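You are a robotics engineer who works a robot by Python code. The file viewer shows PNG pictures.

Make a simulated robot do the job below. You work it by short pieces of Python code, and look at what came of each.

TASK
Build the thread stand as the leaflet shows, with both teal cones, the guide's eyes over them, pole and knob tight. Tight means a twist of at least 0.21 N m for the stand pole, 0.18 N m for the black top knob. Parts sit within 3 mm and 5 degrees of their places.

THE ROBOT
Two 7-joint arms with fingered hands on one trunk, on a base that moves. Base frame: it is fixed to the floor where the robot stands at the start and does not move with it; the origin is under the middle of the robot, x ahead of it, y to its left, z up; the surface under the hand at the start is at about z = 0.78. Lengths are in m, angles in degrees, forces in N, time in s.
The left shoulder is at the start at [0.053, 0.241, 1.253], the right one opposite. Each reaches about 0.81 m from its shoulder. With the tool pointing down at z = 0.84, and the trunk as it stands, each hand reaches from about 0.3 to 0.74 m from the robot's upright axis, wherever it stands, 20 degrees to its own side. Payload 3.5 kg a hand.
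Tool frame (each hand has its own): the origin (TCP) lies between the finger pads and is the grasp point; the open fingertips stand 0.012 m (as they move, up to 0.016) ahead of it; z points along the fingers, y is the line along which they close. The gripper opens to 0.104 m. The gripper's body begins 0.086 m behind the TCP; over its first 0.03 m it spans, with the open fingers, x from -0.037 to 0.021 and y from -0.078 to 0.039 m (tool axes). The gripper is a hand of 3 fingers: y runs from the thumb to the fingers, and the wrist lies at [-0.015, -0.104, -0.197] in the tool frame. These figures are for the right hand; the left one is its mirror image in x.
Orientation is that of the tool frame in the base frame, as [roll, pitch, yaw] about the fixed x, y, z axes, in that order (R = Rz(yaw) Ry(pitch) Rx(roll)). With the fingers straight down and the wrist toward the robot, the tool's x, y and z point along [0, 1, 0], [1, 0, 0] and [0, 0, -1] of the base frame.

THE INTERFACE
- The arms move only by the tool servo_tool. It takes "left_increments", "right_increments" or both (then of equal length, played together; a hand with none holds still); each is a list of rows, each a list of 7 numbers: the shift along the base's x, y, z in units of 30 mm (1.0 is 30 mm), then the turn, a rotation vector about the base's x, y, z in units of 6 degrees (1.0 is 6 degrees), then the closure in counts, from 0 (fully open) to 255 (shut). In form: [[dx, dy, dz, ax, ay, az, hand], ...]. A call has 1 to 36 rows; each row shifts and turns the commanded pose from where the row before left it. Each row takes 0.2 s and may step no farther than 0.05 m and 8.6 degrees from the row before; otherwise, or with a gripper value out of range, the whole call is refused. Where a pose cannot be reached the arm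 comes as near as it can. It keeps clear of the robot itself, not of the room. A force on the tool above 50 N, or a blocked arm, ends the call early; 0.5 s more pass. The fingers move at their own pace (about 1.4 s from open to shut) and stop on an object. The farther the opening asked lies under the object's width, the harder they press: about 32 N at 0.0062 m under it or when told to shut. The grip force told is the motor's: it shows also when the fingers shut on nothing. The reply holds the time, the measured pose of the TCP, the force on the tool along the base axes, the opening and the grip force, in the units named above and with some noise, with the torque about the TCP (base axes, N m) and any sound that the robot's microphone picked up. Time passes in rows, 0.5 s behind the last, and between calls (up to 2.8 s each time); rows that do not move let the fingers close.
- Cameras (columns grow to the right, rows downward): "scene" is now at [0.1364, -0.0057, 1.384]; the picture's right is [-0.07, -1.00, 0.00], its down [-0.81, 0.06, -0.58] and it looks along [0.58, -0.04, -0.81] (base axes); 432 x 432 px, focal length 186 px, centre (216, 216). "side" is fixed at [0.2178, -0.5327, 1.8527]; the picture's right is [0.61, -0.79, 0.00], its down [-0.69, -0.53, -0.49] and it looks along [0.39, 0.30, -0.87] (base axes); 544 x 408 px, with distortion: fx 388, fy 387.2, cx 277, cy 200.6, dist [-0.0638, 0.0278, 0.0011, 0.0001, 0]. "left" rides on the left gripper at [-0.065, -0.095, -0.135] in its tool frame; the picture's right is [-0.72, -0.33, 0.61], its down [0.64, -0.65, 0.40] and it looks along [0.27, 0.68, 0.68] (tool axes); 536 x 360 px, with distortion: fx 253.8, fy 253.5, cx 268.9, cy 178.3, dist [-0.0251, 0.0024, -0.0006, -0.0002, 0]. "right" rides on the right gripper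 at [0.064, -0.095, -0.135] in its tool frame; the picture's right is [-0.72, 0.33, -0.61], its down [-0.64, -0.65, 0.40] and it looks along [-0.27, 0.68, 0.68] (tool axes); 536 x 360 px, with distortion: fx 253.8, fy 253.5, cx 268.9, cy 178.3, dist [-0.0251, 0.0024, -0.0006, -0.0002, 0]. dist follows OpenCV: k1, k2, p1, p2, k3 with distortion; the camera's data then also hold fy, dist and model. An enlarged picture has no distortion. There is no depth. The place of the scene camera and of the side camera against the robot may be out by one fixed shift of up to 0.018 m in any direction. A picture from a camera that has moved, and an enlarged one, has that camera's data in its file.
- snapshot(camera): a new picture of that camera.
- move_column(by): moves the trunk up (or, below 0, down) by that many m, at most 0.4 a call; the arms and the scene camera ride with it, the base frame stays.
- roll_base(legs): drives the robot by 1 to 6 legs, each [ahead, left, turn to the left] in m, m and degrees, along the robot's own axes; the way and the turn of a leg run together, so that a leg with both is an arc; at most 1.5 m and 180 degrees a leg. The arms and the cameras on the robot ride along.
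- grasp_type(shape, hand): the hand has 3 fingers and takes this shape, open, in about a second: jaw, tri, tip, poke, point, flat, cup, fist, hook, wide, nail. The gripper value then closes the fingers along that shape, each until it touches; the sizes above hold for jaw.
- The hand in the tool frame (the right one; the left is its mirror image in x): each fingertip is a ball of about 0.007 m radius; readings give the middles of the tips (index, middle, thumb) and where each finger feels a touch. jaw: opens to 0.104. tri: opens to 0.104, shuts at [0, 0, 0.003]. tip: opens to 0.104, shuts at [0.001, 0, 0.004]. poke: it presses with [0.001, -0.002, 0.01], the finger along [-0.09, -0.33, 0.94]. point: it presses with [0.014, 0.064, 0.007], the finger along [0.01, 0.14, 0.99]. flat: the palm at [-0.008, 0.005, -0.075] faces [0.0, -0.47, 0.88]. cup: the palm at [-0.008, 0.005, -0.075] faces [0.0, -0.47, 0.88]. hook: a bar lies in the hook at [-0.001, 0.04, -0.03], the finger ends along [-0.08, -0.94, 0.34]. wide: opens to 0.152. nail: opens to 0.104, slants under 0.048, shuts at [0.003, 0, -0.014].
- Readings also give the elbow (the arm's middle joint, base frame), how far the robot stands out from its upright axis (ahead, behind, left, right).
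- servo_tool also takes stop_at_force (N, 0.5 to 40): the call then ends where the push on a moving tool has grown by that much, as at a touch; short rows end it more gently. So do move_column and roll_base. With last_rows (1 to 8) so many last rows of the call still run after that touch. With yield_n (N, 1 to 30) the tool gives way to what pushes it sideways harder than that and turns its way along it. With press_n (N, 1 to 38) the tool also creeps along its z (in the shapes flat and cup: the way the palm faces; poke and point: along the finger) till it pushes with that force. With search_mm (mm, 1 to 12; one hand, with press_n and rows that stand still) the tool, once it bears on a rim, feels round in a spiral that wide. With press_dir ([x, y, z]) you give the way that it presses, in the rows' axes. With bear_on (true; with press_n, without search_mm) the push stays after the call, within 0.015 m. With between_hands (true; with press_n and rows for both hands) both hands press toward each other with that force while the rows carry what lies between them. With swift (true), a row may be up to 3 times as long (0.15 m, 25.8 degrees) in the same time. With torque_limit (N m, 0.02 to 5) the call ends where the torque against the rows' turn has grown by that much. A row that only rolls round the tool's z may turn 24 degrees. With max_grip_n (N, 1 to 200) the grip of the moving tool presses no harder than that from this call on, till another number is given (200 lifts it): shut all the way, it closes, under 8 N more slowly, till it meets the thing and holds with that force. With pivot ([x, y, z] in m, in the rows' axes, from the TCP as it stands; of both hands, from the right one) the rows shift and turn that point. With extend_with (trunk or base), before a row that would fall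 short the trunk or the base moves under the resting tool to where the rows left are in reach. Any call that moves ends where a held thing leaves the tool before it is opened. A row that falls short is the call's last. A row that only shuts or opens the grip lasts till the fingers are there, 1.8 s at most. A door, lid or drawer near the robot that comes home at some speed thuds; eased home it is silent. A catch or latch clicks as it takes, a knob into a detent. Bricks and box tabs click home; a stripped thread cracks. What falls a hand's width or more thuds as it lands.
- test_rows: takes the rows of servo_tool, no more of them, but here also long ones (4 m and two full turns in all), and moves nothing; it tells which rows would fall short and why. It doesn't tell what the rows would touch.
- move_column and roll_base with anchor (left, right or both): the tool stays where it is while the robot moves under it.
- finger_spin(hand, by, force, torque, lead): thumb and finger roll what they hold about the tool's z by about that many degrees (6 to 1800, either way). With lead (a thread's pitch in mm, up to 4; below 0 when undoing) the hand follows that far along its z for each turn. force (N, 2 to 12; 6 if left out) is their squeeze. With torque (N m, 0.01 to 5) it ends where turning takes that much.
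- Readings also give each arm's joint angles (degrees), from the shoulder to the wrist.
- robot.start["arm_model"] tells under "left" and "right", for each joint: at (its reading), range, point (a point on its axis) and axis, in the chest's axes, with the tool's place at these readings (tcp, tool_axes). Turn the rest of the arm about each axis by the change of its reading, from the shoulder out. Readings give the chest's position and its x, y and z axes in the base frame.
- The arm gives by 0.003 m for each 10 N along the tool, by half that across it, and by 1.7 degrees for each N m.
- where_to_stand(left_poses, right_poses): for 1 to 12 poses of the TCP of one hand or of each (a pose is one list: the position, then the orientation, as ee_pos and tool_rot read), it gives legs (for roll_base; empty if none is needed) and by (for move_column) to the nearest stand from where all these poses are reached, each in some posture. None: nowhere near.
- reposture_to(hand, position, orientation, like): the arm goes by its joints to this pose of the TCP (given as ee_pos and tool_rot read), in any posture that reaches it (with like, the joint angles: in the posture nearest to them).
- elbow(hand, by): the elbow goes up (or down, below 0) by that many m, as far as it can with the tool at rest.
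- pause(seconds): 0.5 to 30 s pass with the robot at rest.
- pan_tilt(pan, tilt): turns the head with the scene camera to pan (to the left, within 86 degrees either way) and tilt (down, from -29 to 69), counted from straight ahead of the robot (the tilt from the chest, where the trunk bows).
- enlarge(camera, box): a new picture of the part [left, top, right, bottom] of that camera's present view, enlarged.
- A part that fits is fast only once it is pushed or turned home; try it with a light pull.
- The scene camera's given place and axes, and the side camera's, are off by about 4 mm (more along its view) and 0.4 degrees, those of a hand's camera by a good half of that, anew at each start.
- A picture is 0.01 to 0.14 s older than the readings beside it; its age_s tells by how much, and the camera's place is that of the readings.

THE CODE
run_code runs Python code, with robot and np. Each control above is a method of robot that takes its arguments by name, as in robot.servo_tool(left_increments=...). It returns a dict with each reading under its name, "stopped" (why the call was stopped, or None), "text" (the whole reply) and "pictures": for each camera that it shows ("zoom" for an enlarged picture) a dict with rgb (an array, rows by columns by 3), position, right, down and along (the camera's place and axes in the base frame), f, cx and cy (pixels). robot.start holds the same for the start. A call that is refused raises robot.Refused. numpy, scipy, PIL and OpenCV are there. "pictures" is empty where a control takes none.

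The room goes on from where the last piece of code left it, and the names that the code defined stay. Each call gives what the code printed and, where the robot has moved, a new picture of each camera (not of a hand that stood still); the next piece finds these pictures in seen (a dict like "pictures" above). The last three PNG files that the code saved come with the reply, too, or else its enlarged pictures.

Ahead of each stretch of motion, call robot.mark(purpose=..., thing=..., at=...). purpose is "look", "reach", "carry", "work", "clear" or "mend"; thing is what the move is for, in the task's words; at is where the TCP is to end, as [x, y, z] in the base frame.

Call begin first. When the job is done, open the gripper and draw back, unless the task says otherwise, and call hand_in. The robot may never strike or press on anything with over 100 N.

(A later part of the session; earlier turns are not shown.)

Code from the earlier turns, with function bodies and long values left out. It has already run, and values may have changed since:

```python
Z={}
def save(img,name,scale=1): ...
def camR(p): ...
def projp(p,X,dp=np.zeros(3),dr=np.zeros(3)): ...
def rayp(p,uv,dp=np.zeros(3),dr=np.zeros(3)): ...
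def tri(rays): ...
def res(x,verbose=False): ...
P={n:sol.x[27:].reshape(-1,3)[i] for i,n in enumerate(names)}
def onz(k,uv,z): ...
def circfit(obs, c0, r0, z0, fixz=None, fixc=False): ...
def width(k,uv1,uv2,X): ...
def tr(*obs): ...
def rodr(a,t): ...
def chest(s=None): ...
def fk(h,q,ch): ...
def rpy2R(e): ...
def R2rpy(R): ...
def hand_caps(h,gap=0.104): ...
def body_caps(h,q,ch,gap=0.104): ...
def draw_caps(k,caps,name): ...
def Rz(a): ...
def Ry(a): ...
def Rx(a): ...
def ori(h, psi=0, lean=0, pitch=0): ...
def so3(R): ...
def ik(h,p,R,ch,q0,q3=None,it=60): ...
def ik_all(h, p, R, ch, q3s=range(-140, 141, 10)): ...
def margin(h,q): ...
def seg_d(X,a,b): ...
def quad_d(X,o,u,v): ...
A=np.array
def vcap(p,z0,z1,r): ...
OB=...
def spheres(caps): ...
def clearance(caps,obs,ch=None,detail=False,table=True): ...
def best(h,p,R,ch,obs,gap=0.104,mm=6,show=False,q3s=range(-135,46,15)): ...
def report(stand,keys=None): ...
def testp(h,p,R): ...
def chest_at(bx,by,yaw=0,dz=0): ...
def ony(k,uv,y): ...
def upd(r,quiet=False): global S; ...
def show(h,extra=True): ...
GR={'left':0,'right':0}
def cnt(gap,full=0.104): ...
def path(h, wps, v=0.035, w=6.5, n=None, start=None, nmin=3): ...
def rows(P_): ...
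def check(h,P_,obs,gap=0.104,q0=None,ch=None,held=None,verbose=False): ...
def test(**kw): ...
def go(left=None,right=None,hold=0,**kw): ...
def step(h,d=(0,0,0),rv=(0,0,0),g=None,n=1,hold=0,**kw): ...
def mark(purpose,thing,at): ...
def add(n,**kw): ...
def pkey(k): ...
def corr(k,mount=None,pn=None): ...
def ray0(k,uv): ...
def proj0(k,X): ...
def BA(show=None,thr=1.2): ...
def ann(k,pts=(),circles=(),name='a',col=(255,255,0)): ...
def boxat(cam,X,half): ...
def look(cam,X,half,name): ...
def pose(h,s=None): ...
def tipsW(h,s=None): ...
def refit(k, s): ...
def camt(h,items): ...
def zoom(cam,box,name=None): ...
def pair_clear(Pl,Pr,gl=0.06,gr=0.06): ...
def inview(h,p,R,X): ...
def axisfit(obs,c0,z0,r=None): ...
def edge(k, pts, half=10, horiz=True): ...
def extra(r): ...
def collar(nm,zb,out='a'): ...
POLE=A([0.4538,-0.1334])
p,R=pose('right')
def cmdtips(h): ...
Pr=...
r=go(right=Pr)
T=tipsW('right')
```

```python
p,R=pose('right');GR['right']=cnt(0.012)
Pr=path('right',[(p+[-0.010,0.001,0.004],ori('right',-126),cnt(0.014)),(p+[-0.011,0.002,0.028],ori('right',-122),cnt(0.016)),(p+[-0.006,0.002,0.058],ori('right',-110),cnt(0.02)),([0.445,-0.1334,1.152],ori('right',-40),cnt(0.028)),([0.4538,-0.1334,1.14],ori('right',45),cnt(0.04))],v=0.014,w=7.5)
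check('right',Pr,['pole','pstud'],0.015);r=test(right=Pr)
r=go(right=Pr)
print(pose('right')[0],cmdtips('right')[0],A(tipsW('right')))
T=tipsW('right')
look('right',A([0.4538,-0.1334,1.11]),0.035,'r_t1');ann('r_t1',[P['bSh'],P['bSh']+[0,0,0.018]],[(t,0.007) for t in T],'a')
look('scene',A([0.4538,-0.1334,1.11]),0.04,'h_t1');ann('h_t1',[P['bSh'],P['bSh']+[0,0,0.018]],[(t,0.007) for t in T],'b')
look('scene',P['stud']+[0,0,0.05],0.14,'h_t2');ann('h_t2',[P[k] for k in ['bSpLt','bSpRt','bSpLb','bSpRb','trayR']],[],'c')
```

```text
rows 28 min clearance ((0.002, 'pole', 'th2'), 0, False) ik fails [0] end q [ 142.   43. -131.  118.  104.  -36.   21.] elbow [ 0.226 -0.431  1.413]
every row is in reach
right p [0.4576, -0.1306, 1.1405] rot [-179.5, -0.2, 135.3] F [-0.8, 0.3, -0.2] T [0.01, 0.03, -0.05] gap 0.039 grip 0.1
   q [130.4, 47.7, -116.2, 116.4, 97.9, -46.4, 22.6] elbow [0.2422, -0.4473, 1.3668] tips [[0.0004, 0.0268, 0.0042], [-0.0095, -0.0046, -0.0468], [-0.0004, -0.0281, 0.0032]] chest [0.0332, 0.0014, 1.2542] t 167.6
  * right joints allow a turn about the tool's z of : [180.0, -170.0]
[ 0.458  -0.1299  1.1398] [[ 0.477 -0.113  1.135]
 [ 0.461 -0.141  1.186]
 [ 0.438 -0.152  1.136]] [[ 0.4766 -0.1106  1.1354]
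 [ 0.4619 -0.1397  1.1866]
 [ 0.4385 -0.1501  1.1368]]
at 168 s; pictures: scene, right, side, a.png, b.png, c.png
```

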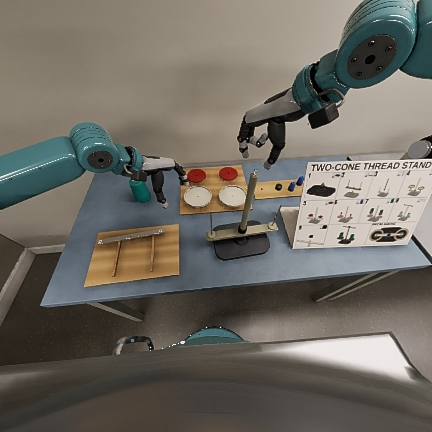

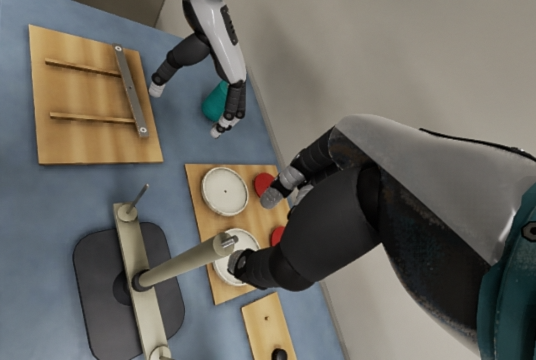

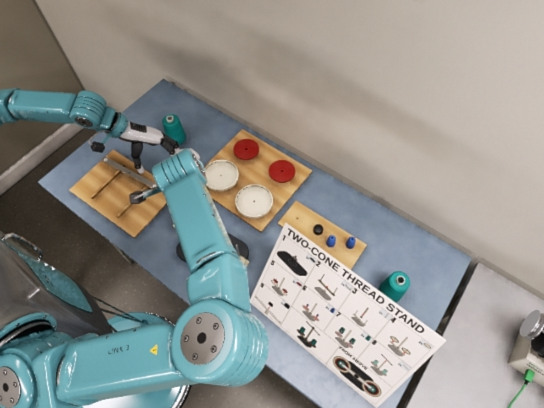

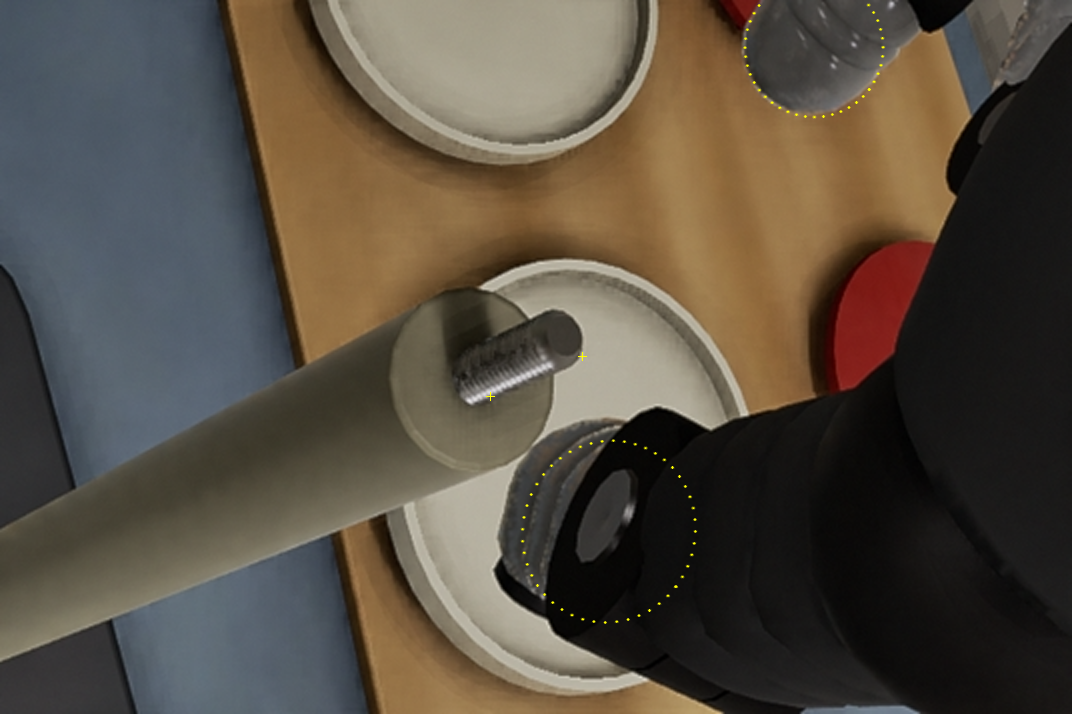

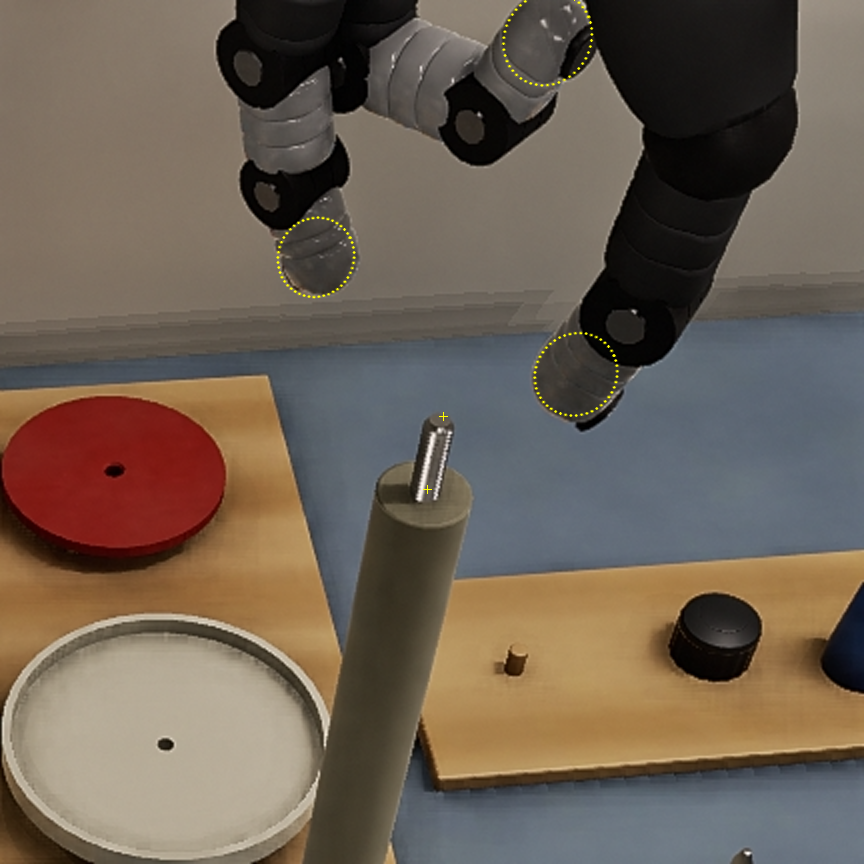

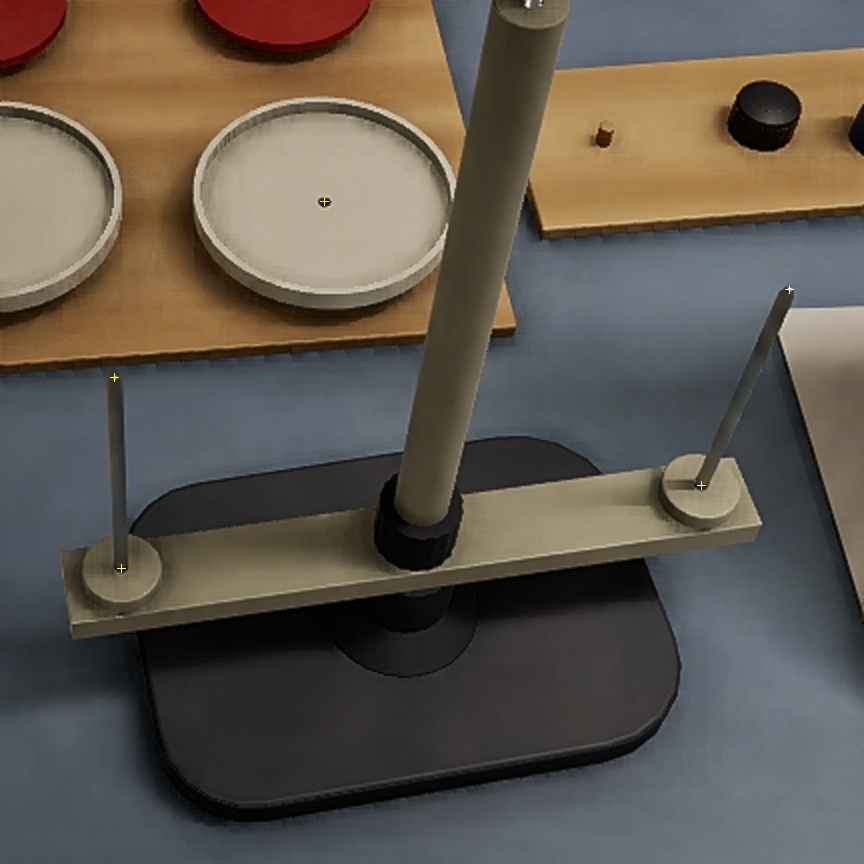

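```python
sh=tri([ray0('r_t1',(471,379)),ray0('h_t1',(423,494))]);st=tri([ray0('r_t1',(564,334)),ray0('h_t1',(439,421))]);print(sh,st,onz('r_t1',(471,379),1.0968),onz('h_t1',(423,494),1.0968))
POLE=A([0.4529,-0.1323])
p,R=pose('right');print(p)
Pr=path('right',[([POLE[0]+0.001,POLE[1]+0.001,1.118],ori('right',45),cnt(0.036)),([POLE[0]+0.001,POLE[1]+0.001,1.089],ori('right',45),cnt(0.032))],v=0.012)
r=go(right=Pr,hold=1)
print(pose('right')[0])
T=tipsW('right')
look('right',A([0.4538,-0.1334,1.09]),0.03,'r_t3');ann('r_t3',[sh,st],[(t,0.007) for t in T],'a')
look('scene',A([0.4538,-0.1334,1.09]),0.04,'h_t3');ann('h_t3',[sh,st],[(t,0.007) for t in T],'b')
```

```text
[ 0.4512 -0.1318  1.0992] [ 0.4513 -0.1316  1.1171] [ 0.4527 -0.1314  1.0968] [ 0.4537 -0.1327  1.0968]
[ 0.458  -0.1299  1.1398]
right p [0.4542, -0.1355, 1.0896] rot [179.7, -0.1, 134.7] F [0.3, 0.2, 0.2] T [0.02, -0.05, 0.01] gap 0.0326 grip 0.1
   q [126.5, 48.5, -121.1, 120.3, 86.6, -40.3, 29.7] elbow [0.2463, -0.4502, 1.3539] tips [[0.0005, 0.0227, 0.0038], [-0.0096, -0.0039, -0.0484], [0.0, -0.0242, 0.0027]] chest [0.0332, 0.0014, 1.2542] t 169.4
  * right joints allow a turn about the tool's z of : [170.0, -180.0]
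[ 0.4535 -0.1332  1.0888]
at 169 s; pictures: scene, right, side, a.png, b.png
```

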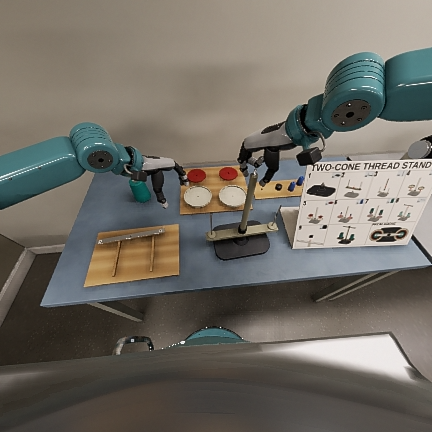

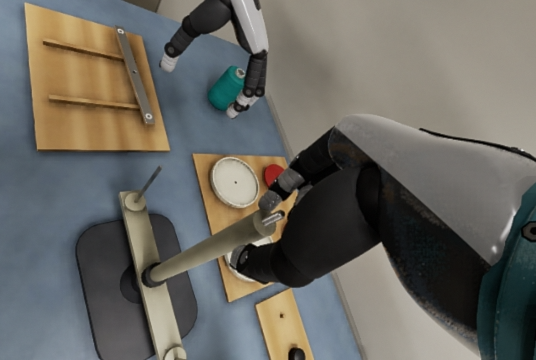

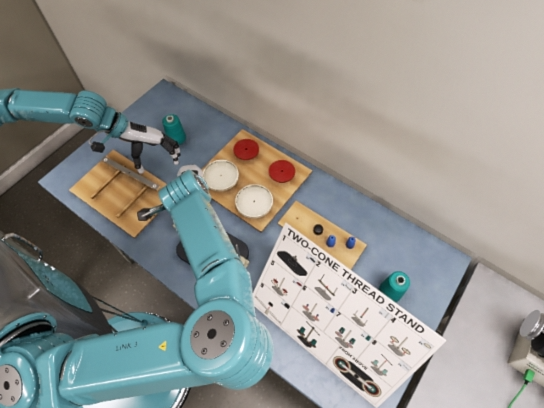

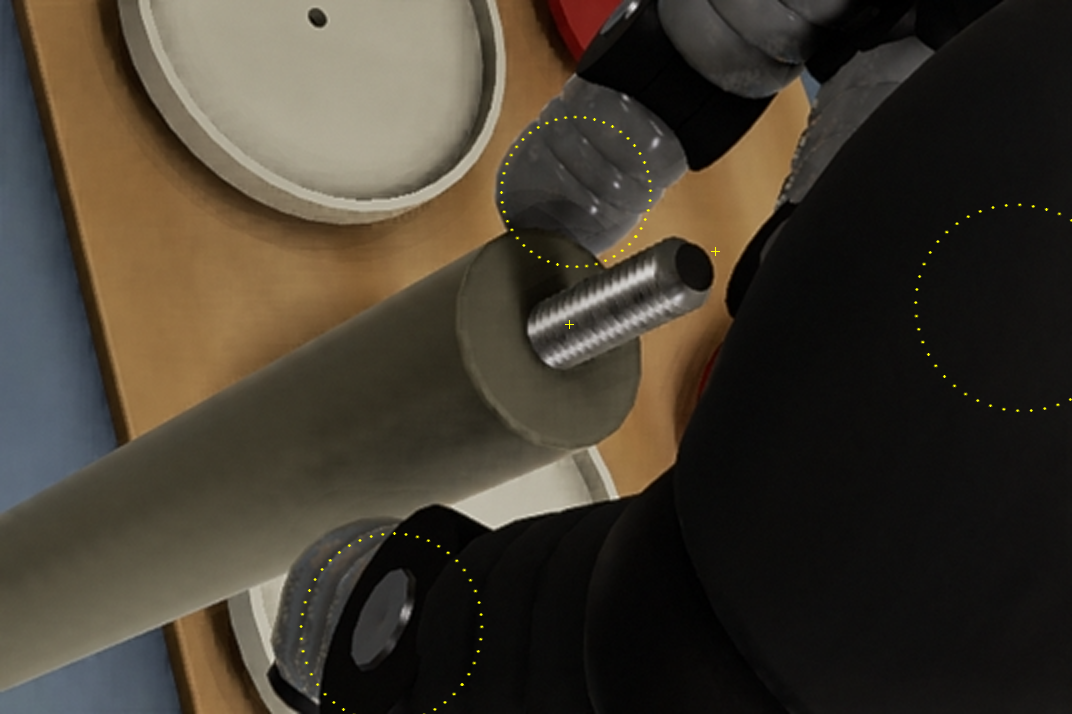

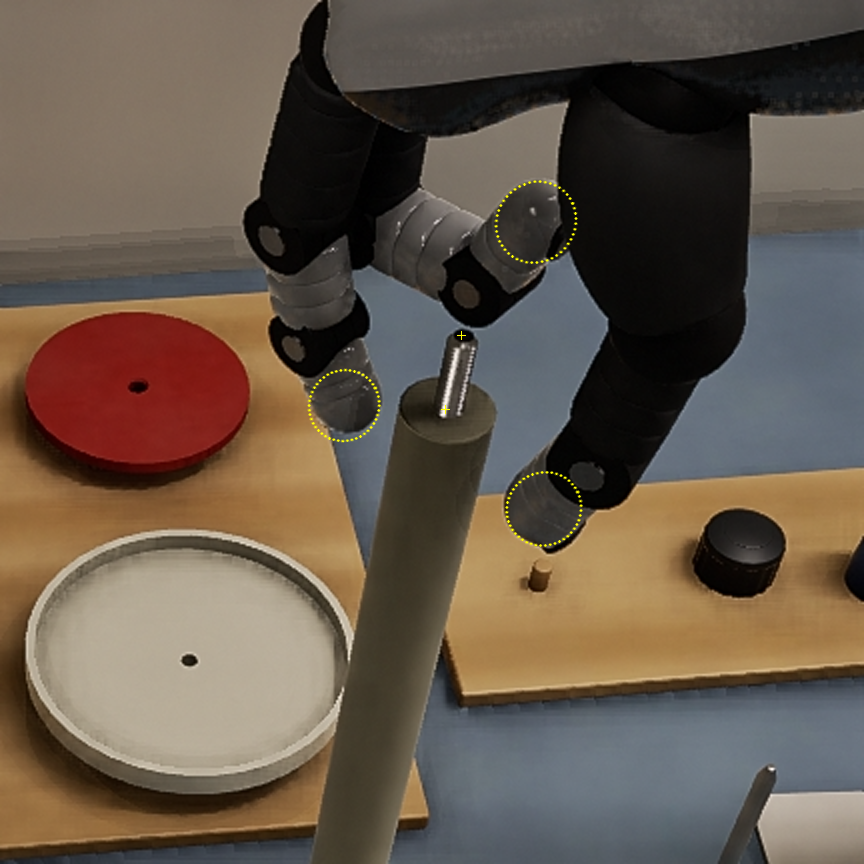

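```python
p,R=pose('right')
sh=tri([ray0('r_t3',(548,337)),ray0('h_t3',(448,411))]);st=tri([ray0('r_t3',(693,265)),ray0('h_t3',(463,336))]);print(sh,st,R.T@(sh-p),R.T@(st-p))
for z in (1.0965,1.0975,1.0985): print(z,R.T@(onz('r_t3',(548,337),z)-p),R.T@(onz('h_t3',(448,411),z)-p))
# the same measure when the pole was held well earlier
for k,uv in [('r_p4',(795,236)),('r_q2',(975,468))]:
    s=Z[k]['S'];pp,RR=pose('right',s);o,d=ray0(k,uv);o=RR.T@(o-pp);d=RR.T@d
    print(k,[(z,(o+d*(z-o[2])/d[2]).round(4)) for z in (-0.010,-0.012)],s['right_touch'])
```

```text
[ 0.4498 -0.1321  1.099 ] [ 0.4503 -0.132   1.1167] [ 0.0034 -0.0019 -0.0103] [ 0.0032 -0.0013 -0.0279]
1.0965 [ 0.0027 -0.0009 -0.0077] [-0.      0.0002 -0.0077]
1.0975 [ 0.0032 -0.0017 -0.0087] [ 0.001  -0.0003 -0.0087]
1.0985 [ 0.0037 -0.0024 -0.0097] [ 0.0021 -0.0008 -0.0097]
r_p4 [(-0.01, array([-0.0013, -0.0003, -0.01  ])), (-0.012, array([-0.0003, -0.0018, -0.012 ]))] [[-0.0005, 0.0055, 0.0043], None, [-0.001, -0.0122, 0.0025]]
r_q2 [(-0.01, array([ 0.0001,  0.0004, -0.01  ])), (-0.012, array([ 0.0011, -0.0011, -0.012 ]))] [[0.0015, 0.0072, 0.004], None, [0.0003, -0.011, 0.0014]]
at 169 s; pictures: none, as the robot has not moved
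```

```python
mark('work','stand pole, screw it tight',[0.452,-0.1315,1.088])
r=step('right',d=(-0.0016,0.0019,-0.0005),g=cnt(0.028),n=1)
r=step('right',g=255,max_grip_n=30,hold=1)
print(pose('right')[0])
```

```text
right p [0.4522, -0.1322, 1.0891] rot [179.7, -0.2, 134.7] F [0.2, -0.4, 0.0] T [0.01, -0.01, 0.01] gap 0.0275 grip 0.1
   q [126.4, 48.2, -121.0, 120.5, 86.0, -40.2, 30.6] elbow [0.2479, -0.4482, 1.3542] tips [[0.0014, 0.0199, 0.0038], [-0.0092, -0.0042, -0.0471], [-0.0001, -0.0192, 0.0033]] chest [0.033, 0.0013, 1.2542] t 170.0
  * right joints allow a turn about the tool's z of : [170.0, -190.0]
right p [0.4525, -0.1318, 1.0889] rot [179.7, -0.2, 134.7] F [-0.4, 0.6, -1.5] T [0.01, -0.04, -0.02] gap 0.0113 grip 30.3
   q [126.4, 48.2, -121.0, 120.5, 85.9, -40.1, 30.7] elbow [0.2483, -0.4501, 1.352] tips [[0.0015, 0.0122, 0.0041], [-0.009, -0.0039, -0.051], [-0.0006, -0.015, 0.0019]] chest [0.0332, 0.0015, 1.2542] t 171.4
  * left_mean force : [0.11, -0.12, 0.04]
  * right_mean force : [0.35, 0.54, 0.05]
  * right_touch : [[-0.0002, 0.0079, 0.0032], None, [0.0001, -0.0097, 0.0034]]
  * right joints allow a turn about the tool's z of : [170.0, -190.0]
[ 0.4529 -0.1301  1.0886]
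at 171 s; pictures: scene, right, side
```

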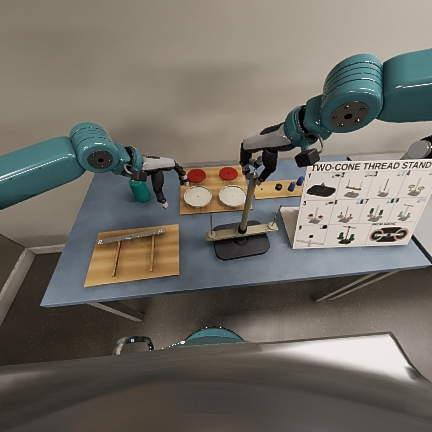

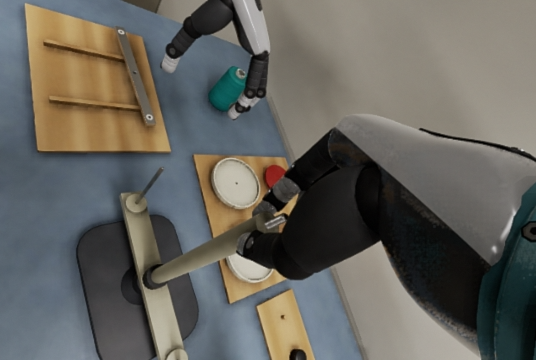

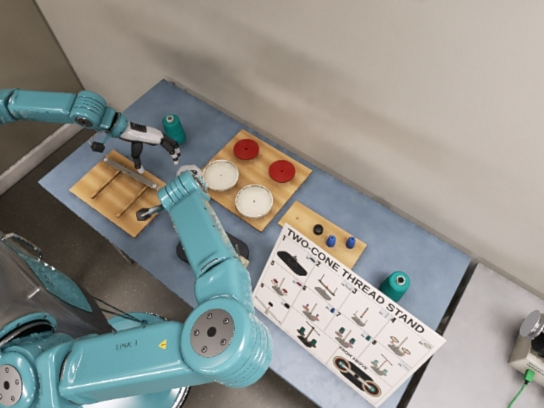

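```python
def twist(h,deg,per=5,off=(0,0,0),lead=0.0,hold=0,**kw):
    n=max(1,int(round(abs(deg)/per)));p,R=pose(h);piv=R@A(off,float)
    rw=[[0,0,float(lead*deg/360/n/30),0,0,float(deg/n/6),float(GR[h])]]*n+[[0,0,0,0,0,0,float(GR[h])]]*hold
    if np.linalg.norm(piv)>0: kw['pivot']=[float(v) for v in piv]
    r=upd(robot.servo_tool(**{h+'_increments':rw},**kw));show(h);extra(r);print('pose',pose(h)[0]);return r
r=twist('right',-60,per=5,off=(0,-0.001,0),lead=1.25,torque_limit=0.3)
collar('l_q8',0.8462)
look('scene',P['stud']+[0,0,0.05],0.14,'h_t4');ann('h_t4',[P[k] for k in ['bSpLt','bSpRt','bSpLb','bSpRb','trayR']],[],'b')
```

```text
STOPPED: stopped in row 11 (right hand): the held thing left the tool; the commanded pose is now the measured one
right p [0.4583, -0.1298, 1.0881] rot [179.1, -0.2, 83.0] F [7.0, 4.0, -0.7] T [-0.01, 0.03, -0.09] gap 0.0078 grip 30.0
   q [127.2, 33.8, -118.6, 125.9, 66.6, -72.0, 103.7] elbow [0.2829, -0.3863, 1.381] tips [[0.0027, -0.0048, -0.0009], [-0.0094, -0.0019, -0.0585], [0.014, 0.0131, -0.0084]] chest [0.0337, 0.0001, 1.2542] t 175.5
  * right_touch : [[0.0021, -0.004, -0.0042], None, None]
  * right joints allow a turn about the tool's z of : [120.0, -240.0]
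  * stopped in row 11 (right hand) : the held thing left the tool; the commanded pose is now the measured one
pose [ 0.4576 -0.13    1.0878]
at 177 s; pictures: scene, right, side, a.png, b.png
```

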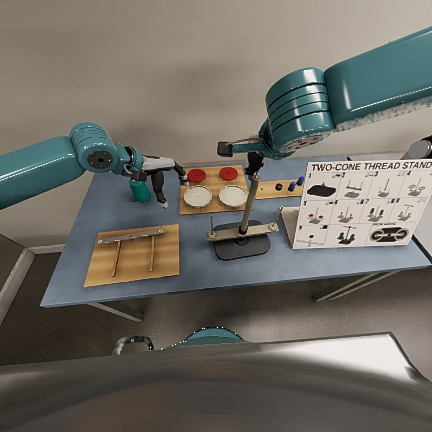

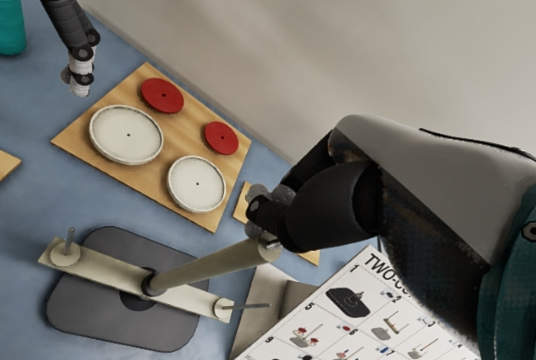

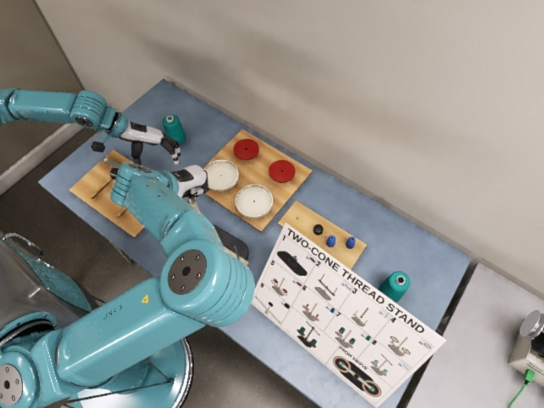

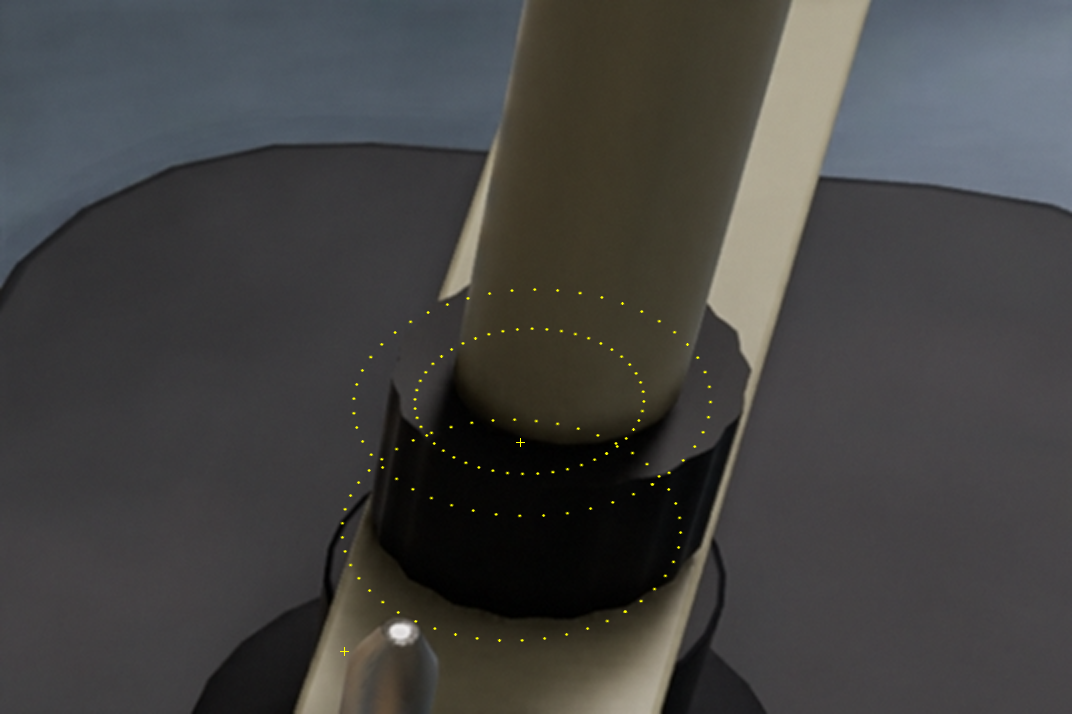

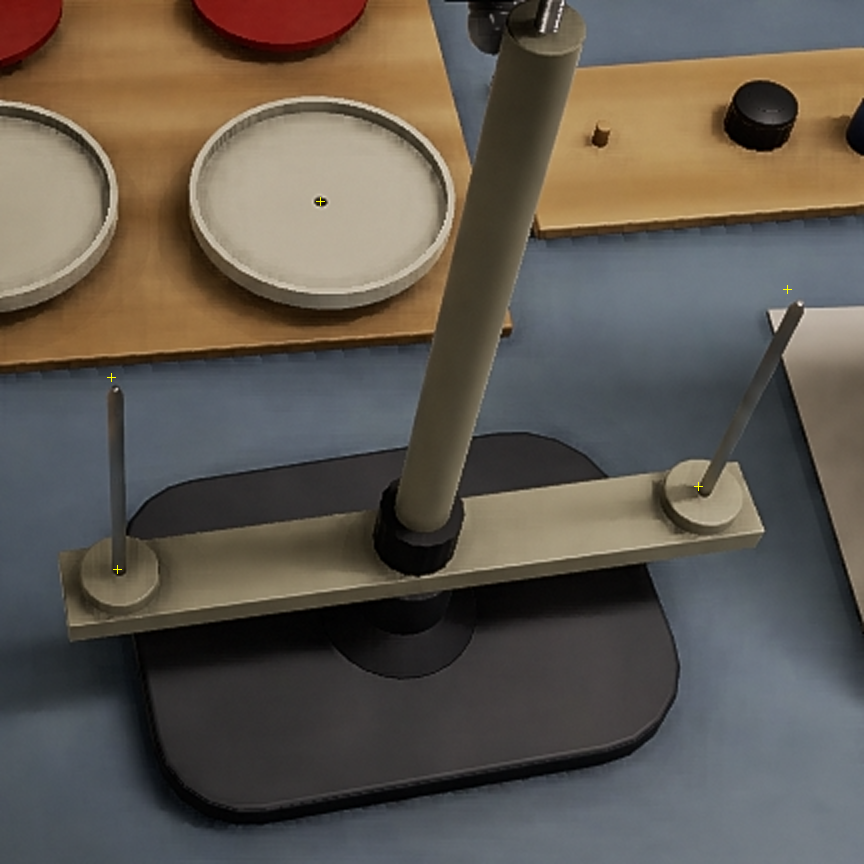

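```python
mark('mend','stand pole, let the stand settle and change to a three-finger grip',[0.47,-0.12,1.145])
p,R=pose('right')
Pr=path('right',[(p+[0.010,0.006,0.0],None,255),(p+[0.019,0.011,0.004],None,255),(p+[0.022,0.013,0.03],None,255),(p+[0.015,0.008,0.058],None,255)],v=0.006)
print(len(Pr));test(right=Pr)
r=go(right=Pr,max_grip_n=8)
look('scene',P['stud']+[0,0,0.05],0.14,'h_t5');ann('h_t5',[P[k] for k in ['bSpLt','bSpRt','bSpLb','bSpRb','trayR']],[],'b')
```

```text
17
every row is in reach
right p [0.4705, -0.1237, 1.1448] rot [179.5, -0.1, 83.2] F [-0.4, -0.2, 0.2] T [-0.02, 0.0, -0.01] gap 0.0001 grip 8.1
   q [132.0, 33.4, -113.8, 119.9, 76.8, -73.6, 94.5] elbow [0.2745, -0.384, 1.4046] tips [[0.0022, 0.0, 0.0028], [-0.0093, -0.0041, -0.0591], [0.0111, 0.0034, -0.001]] chest [0.0336, -0.0008, 1.2551] t 180.5
  * right joints allow a turn about the tool's z of : [130.0, -220.0]
at 181 s; pictures: scene, right, side, b.png
```

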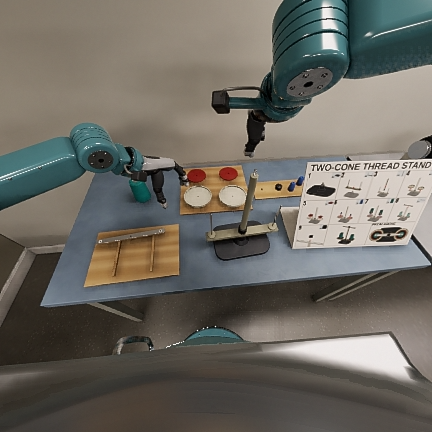

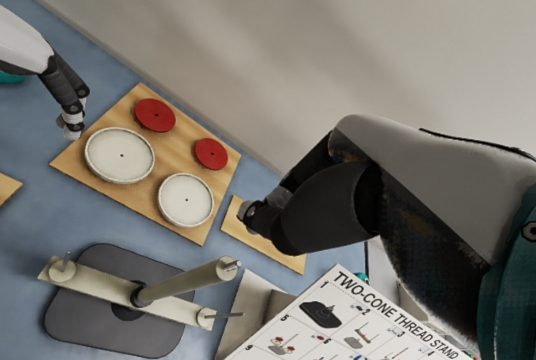

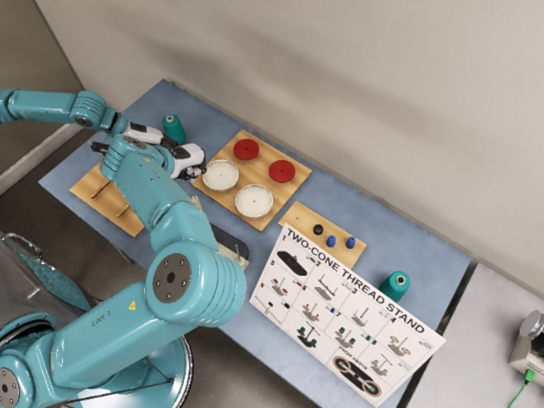

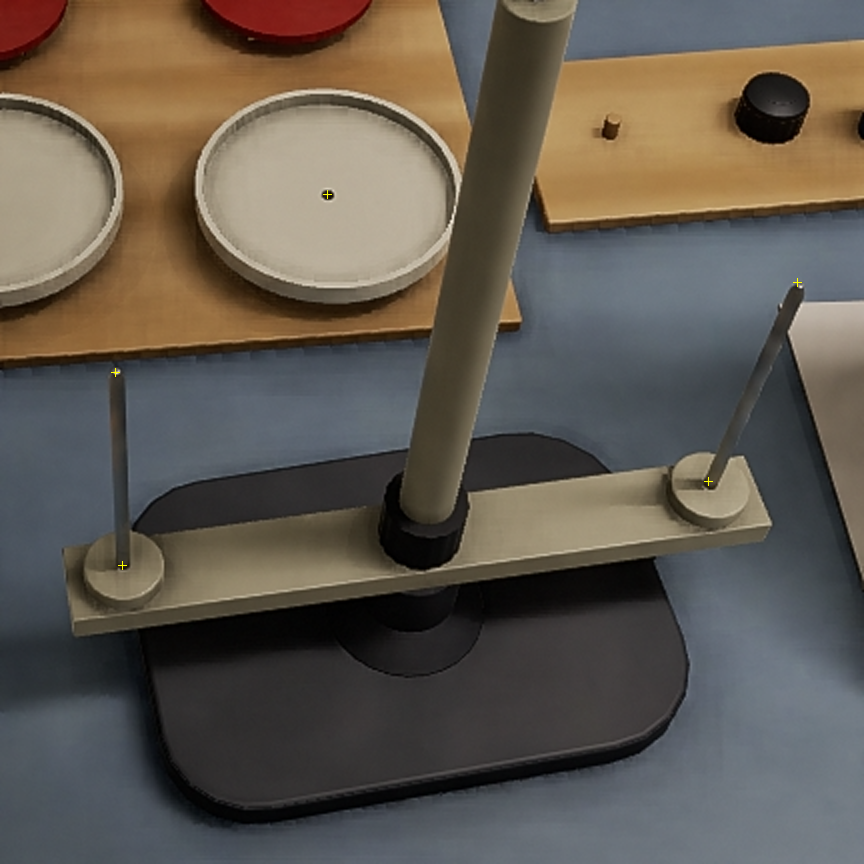

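```python
r=upd(robot.grasp_type(shape='tri',hand='right'));show('right');GR['right']=0
look('right',A([0.4538,-0.1334,1.10]),0.035,'r_t6');save(Z['r_t6'],'a',2)
look('scene',A([0.4538,-0.1334,1.10]),0.04,'h_t6');save(Z['h_t6'],'b',2)
look('left',P['stud']+[0,0.02,0.03],0.06,'l_t6');save(Z['l_t6'],'c',2)
```

```text
right p [0.4707, -0.1237, 1.1447] rot [179.5, -0.1, 83.2] F [0.6, 0.3, 0.2] T [0.01, 0.0, -0.04] gap 0.0956 grip 0.1
   q [132.0, 33.4, -113.9, 119.8, 76.9, -73.6, 94.5] elbow [0.2745, -0.384, 1.4046] tips [[0.0059, 0.0501, 0.0045], [-0.0093, 0.05, 0.0055], [0.0009, -0.0557, 0.0024]] chest [0.0337, -0.0008, 1.2551] t 181.4
at 182 s; pictures: scene, right, side, a.png, b.png, c.png
```

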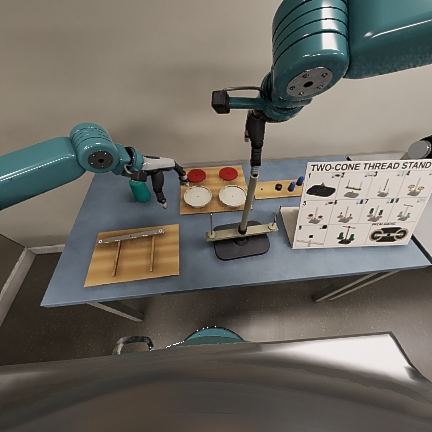

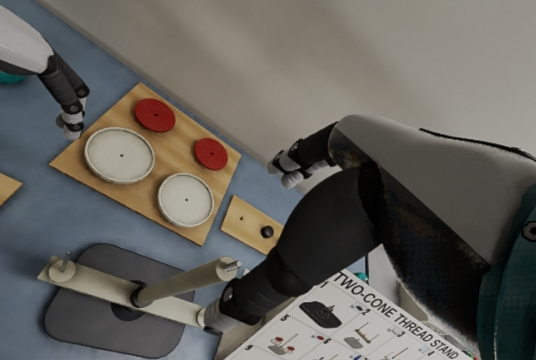

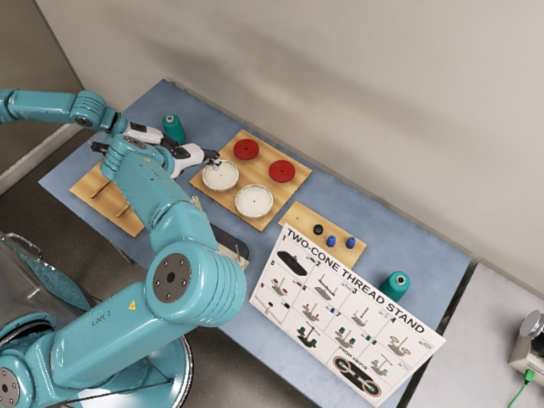

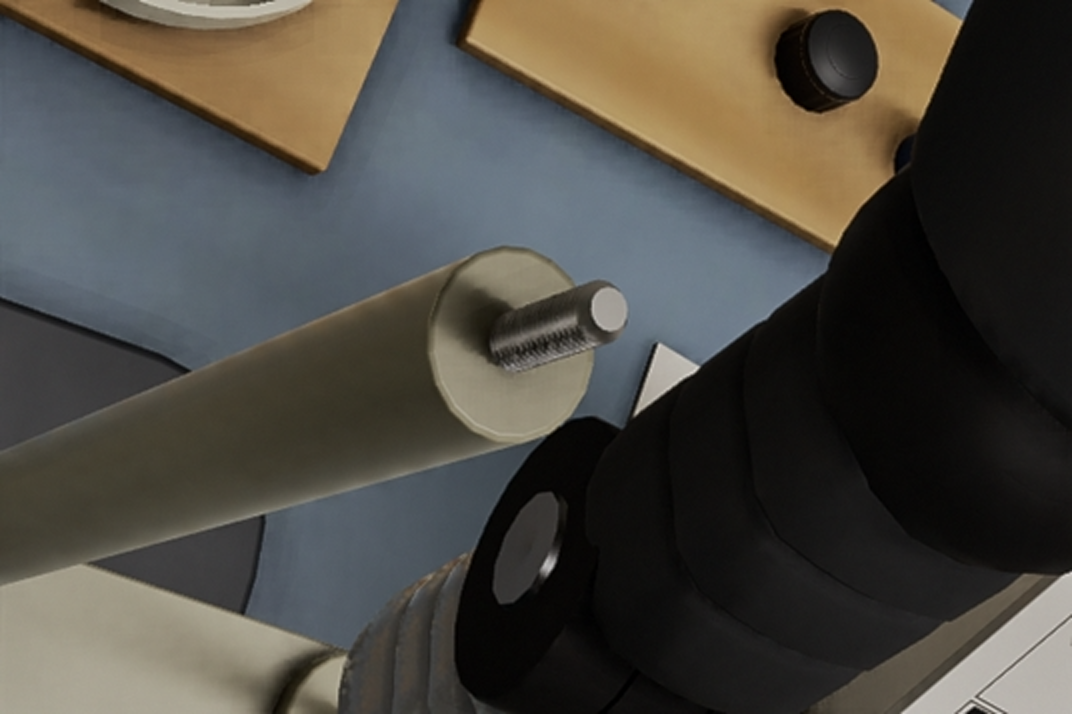

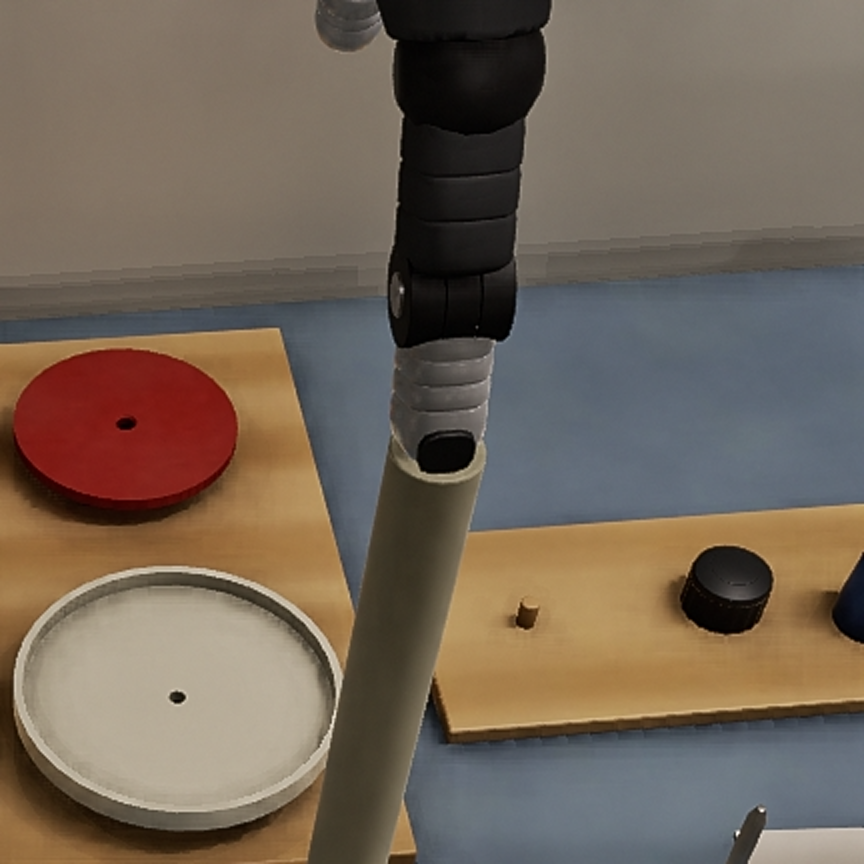

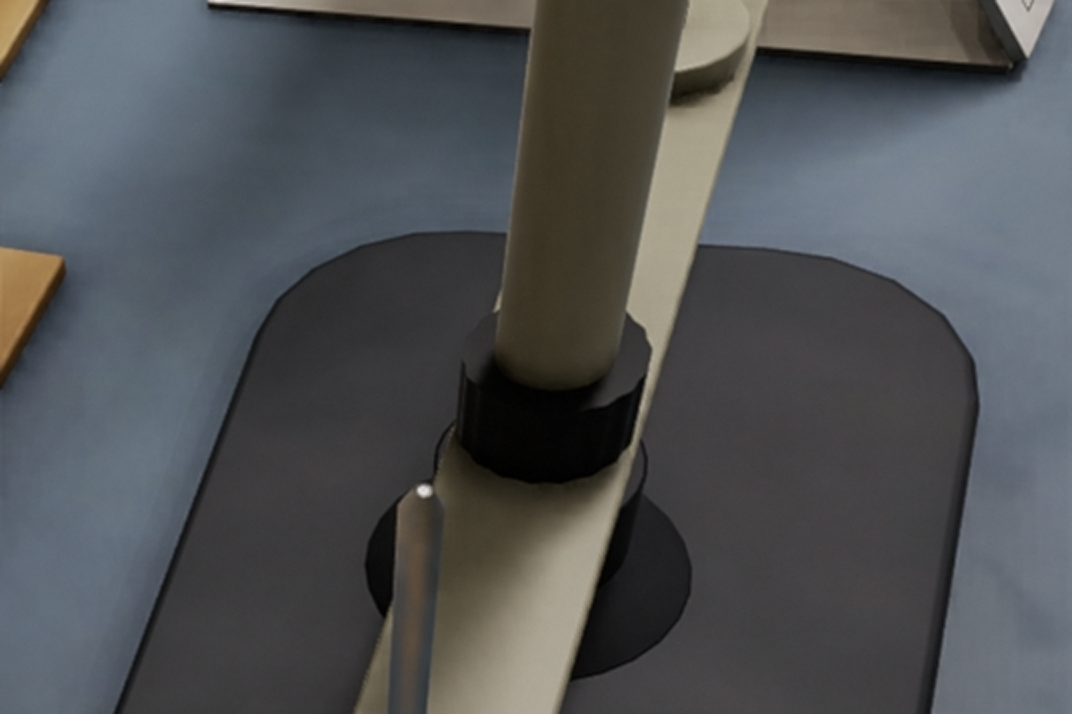

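```python
print([onz('r_t6',(510,345),z) for z in (1.097,1.098)],onz('r_t6',(609,307),1.1155),onz('h_t6',(436,455),1.0975))
POLE=A([0.4520,-0.1330]);Rg=ori('right',50);pg=A([POLE[0],POLE[1],1.082])-Rg@A([-0.0015,-0.001,0])
Pr=path('right',[([pg[0]+0.003,pg[1]+0.002,1.132],ori('right',35),cnt(0.06)),(pg+[0,0,0.02],Rg,cnt(0.04)),(pg,Rg,cnt(0.034))],v=0.012)
r=go(right=Pr,hold=2)
print(pose('right')[0],pg)
T=tipsW('right')
look('right',A([0.4538,-0.1334,1.09]),0.03,'r_t7');ann('r_t7',[],[(t,0.007) for t in T],'a')
look('scene',A([0.4538,-0.1334,1.09]),0.04,'h_t7');ann('h_t7',[],[(t,0.007) for t in T],'b')
```

```text
[array([ 0.4531, -0.1324,  1.097 ]), array([ 0.4527, -0.132 ,  1.098 ])] [ 0.4535 -0.1323  1.1155] [ 0.4507 -0.1324  1.0975]
right p [0.451, -0.1296, 1.0816] rot [179.6, -0.2, 140.1] F [-0.5, 0.3, -0.4] T [0.02, 0.02, 0.01] gap 0.0335 grip 0.1
   q [119.9, 50.2, -114.5, 119.0, 88.7, -42.3, 20.7] elbow [0.2512, -0.4557, 1.328] tips [[0.0098, 0.0241, 0.0034], [-0.0087, 0.0235, 0.0043], [-0.0002, -0.0259, 0.0031]] chest [0.0329, 0.0007, 1.2558] t 185.3
  * left_mean force : [-0.13, -0.32, 0.02]
  * right_mean force : [0.26, 0.06, -0.19]
  * right joints allow a turn about the tool's z of : [180.0, -180.0]
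[ 0.4514 -0.1293  1.0836] [ 0.4515 -0.1313  1.082 ]
at 185 s; pictures: scene, right, side, a.png, b.png
```

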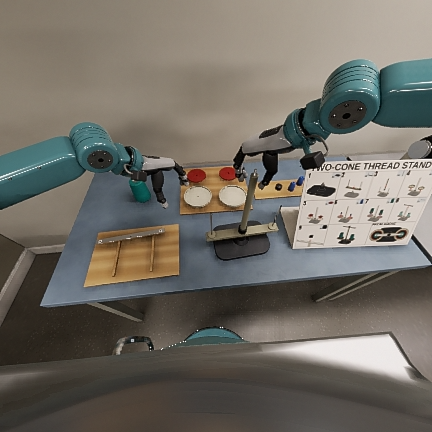

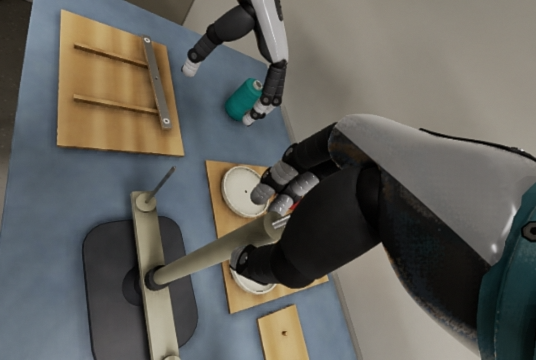

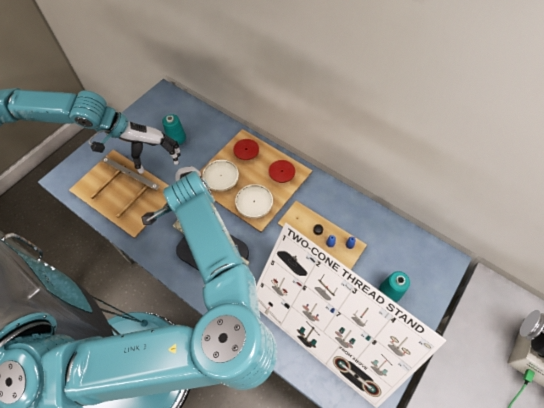

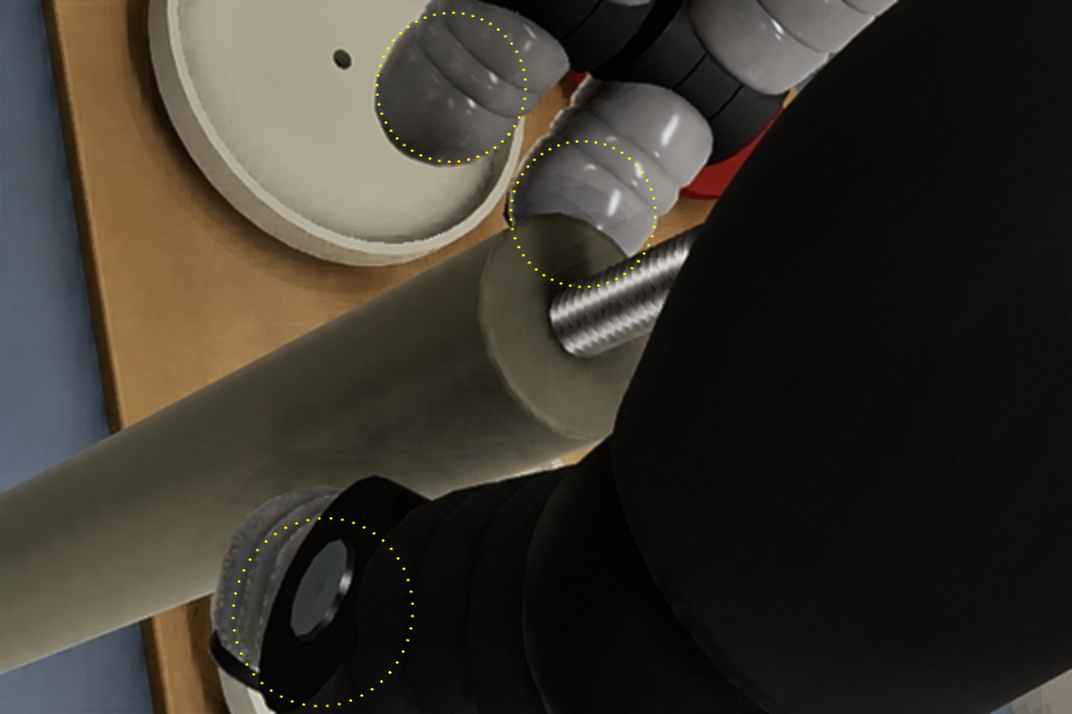

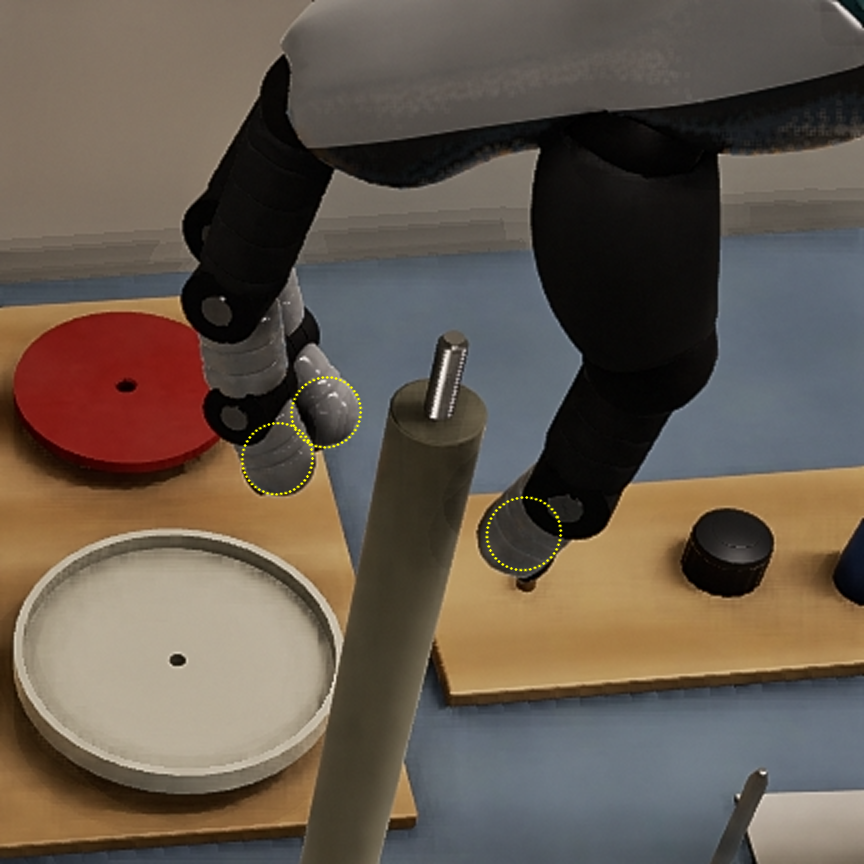

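```python
p,R=pose('right')
a=R.T@(onz('r_t7',(571,325),1.0975)-p);b=R.T@(onz('h_t7',(438,413),1.0975)-p);c=R.T@(tri([ray0('r_t7',(571,325)),ray0('h_t7',(438,413))])-p);print(a,b,c)
off=(a+b)/2;d=R@A([off[0]-0.0003,off[1]+0.0003,0]);print(d)
r=step('right',d=d,g=cnt(0.028),n=1)
r=step('right',g=255,max_grip_n=24,hold=2)
print(pose('right')[0])
```

```text
[-0.002  -0.0019 -0.0139] [-0.0023 -0.0024 -0.0139] [-0.0014 -0.0027 -0.0148]
[ 0.0007 -0.003  -0.    ]
right p [0.4507, -0.1341, 1.0826] rot [179.6, -0.2, 140.1] F [-0.5, 0.4, 0.3] T [-0.01, 0.03, 0.04] gap 0.0308 grip 3.7
   q [119.9, 50.8, -114.5, 119.1, 89.0, -42.4, 20.1] elbow [0.2504, -0.4582, 1.3263] tips [[0.0076, 0.0229, 0.0038], [-0.0088, 0.0223, 0.002], [0.0002, -0.0211, 0.0024]] chest [0.0329, 0.0008, 1.2558] t 186.0
  * right joints allow a turn about the tool's z of : [180.0, -180.0]
right p [0.4504, -0.1341, 1.0823] rot [179.6, -0.2, 140.2] F [-1.6, 1.6, 0.1] T [0.0, -0.01, 0.03] gap 0.0121 grip 16.5
   q [119.8, 50.8, -114.5, 119.2, 88.9, -42.4, 20.1] elbow [0.2504, -0.4582, 1.3263] tips [[0.0082, 0.0102, 0.0025], [-0.0092, 0.0119, 0.0039], [0.0013, -0.014, 0.002]] chest [0.0328, 0.0007, 1.2558] t 187.5
  * left_mean force : [0.04, 0.15, -0.02]
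  * right_mean force : [0.27, 0.48, -0.06]
  * right_touch : [[0.0044, 0.0067, 0.003], [-0.0067, 0.0083, 0.004], [0.0004, -0.0085, 0.0029]]
  * right joints allow a turn about the tool's z of : [180.0, -180.0]
[ 0.4505 -0.1326  1.0832]
at 188 s; pictures: scene, right, side
```

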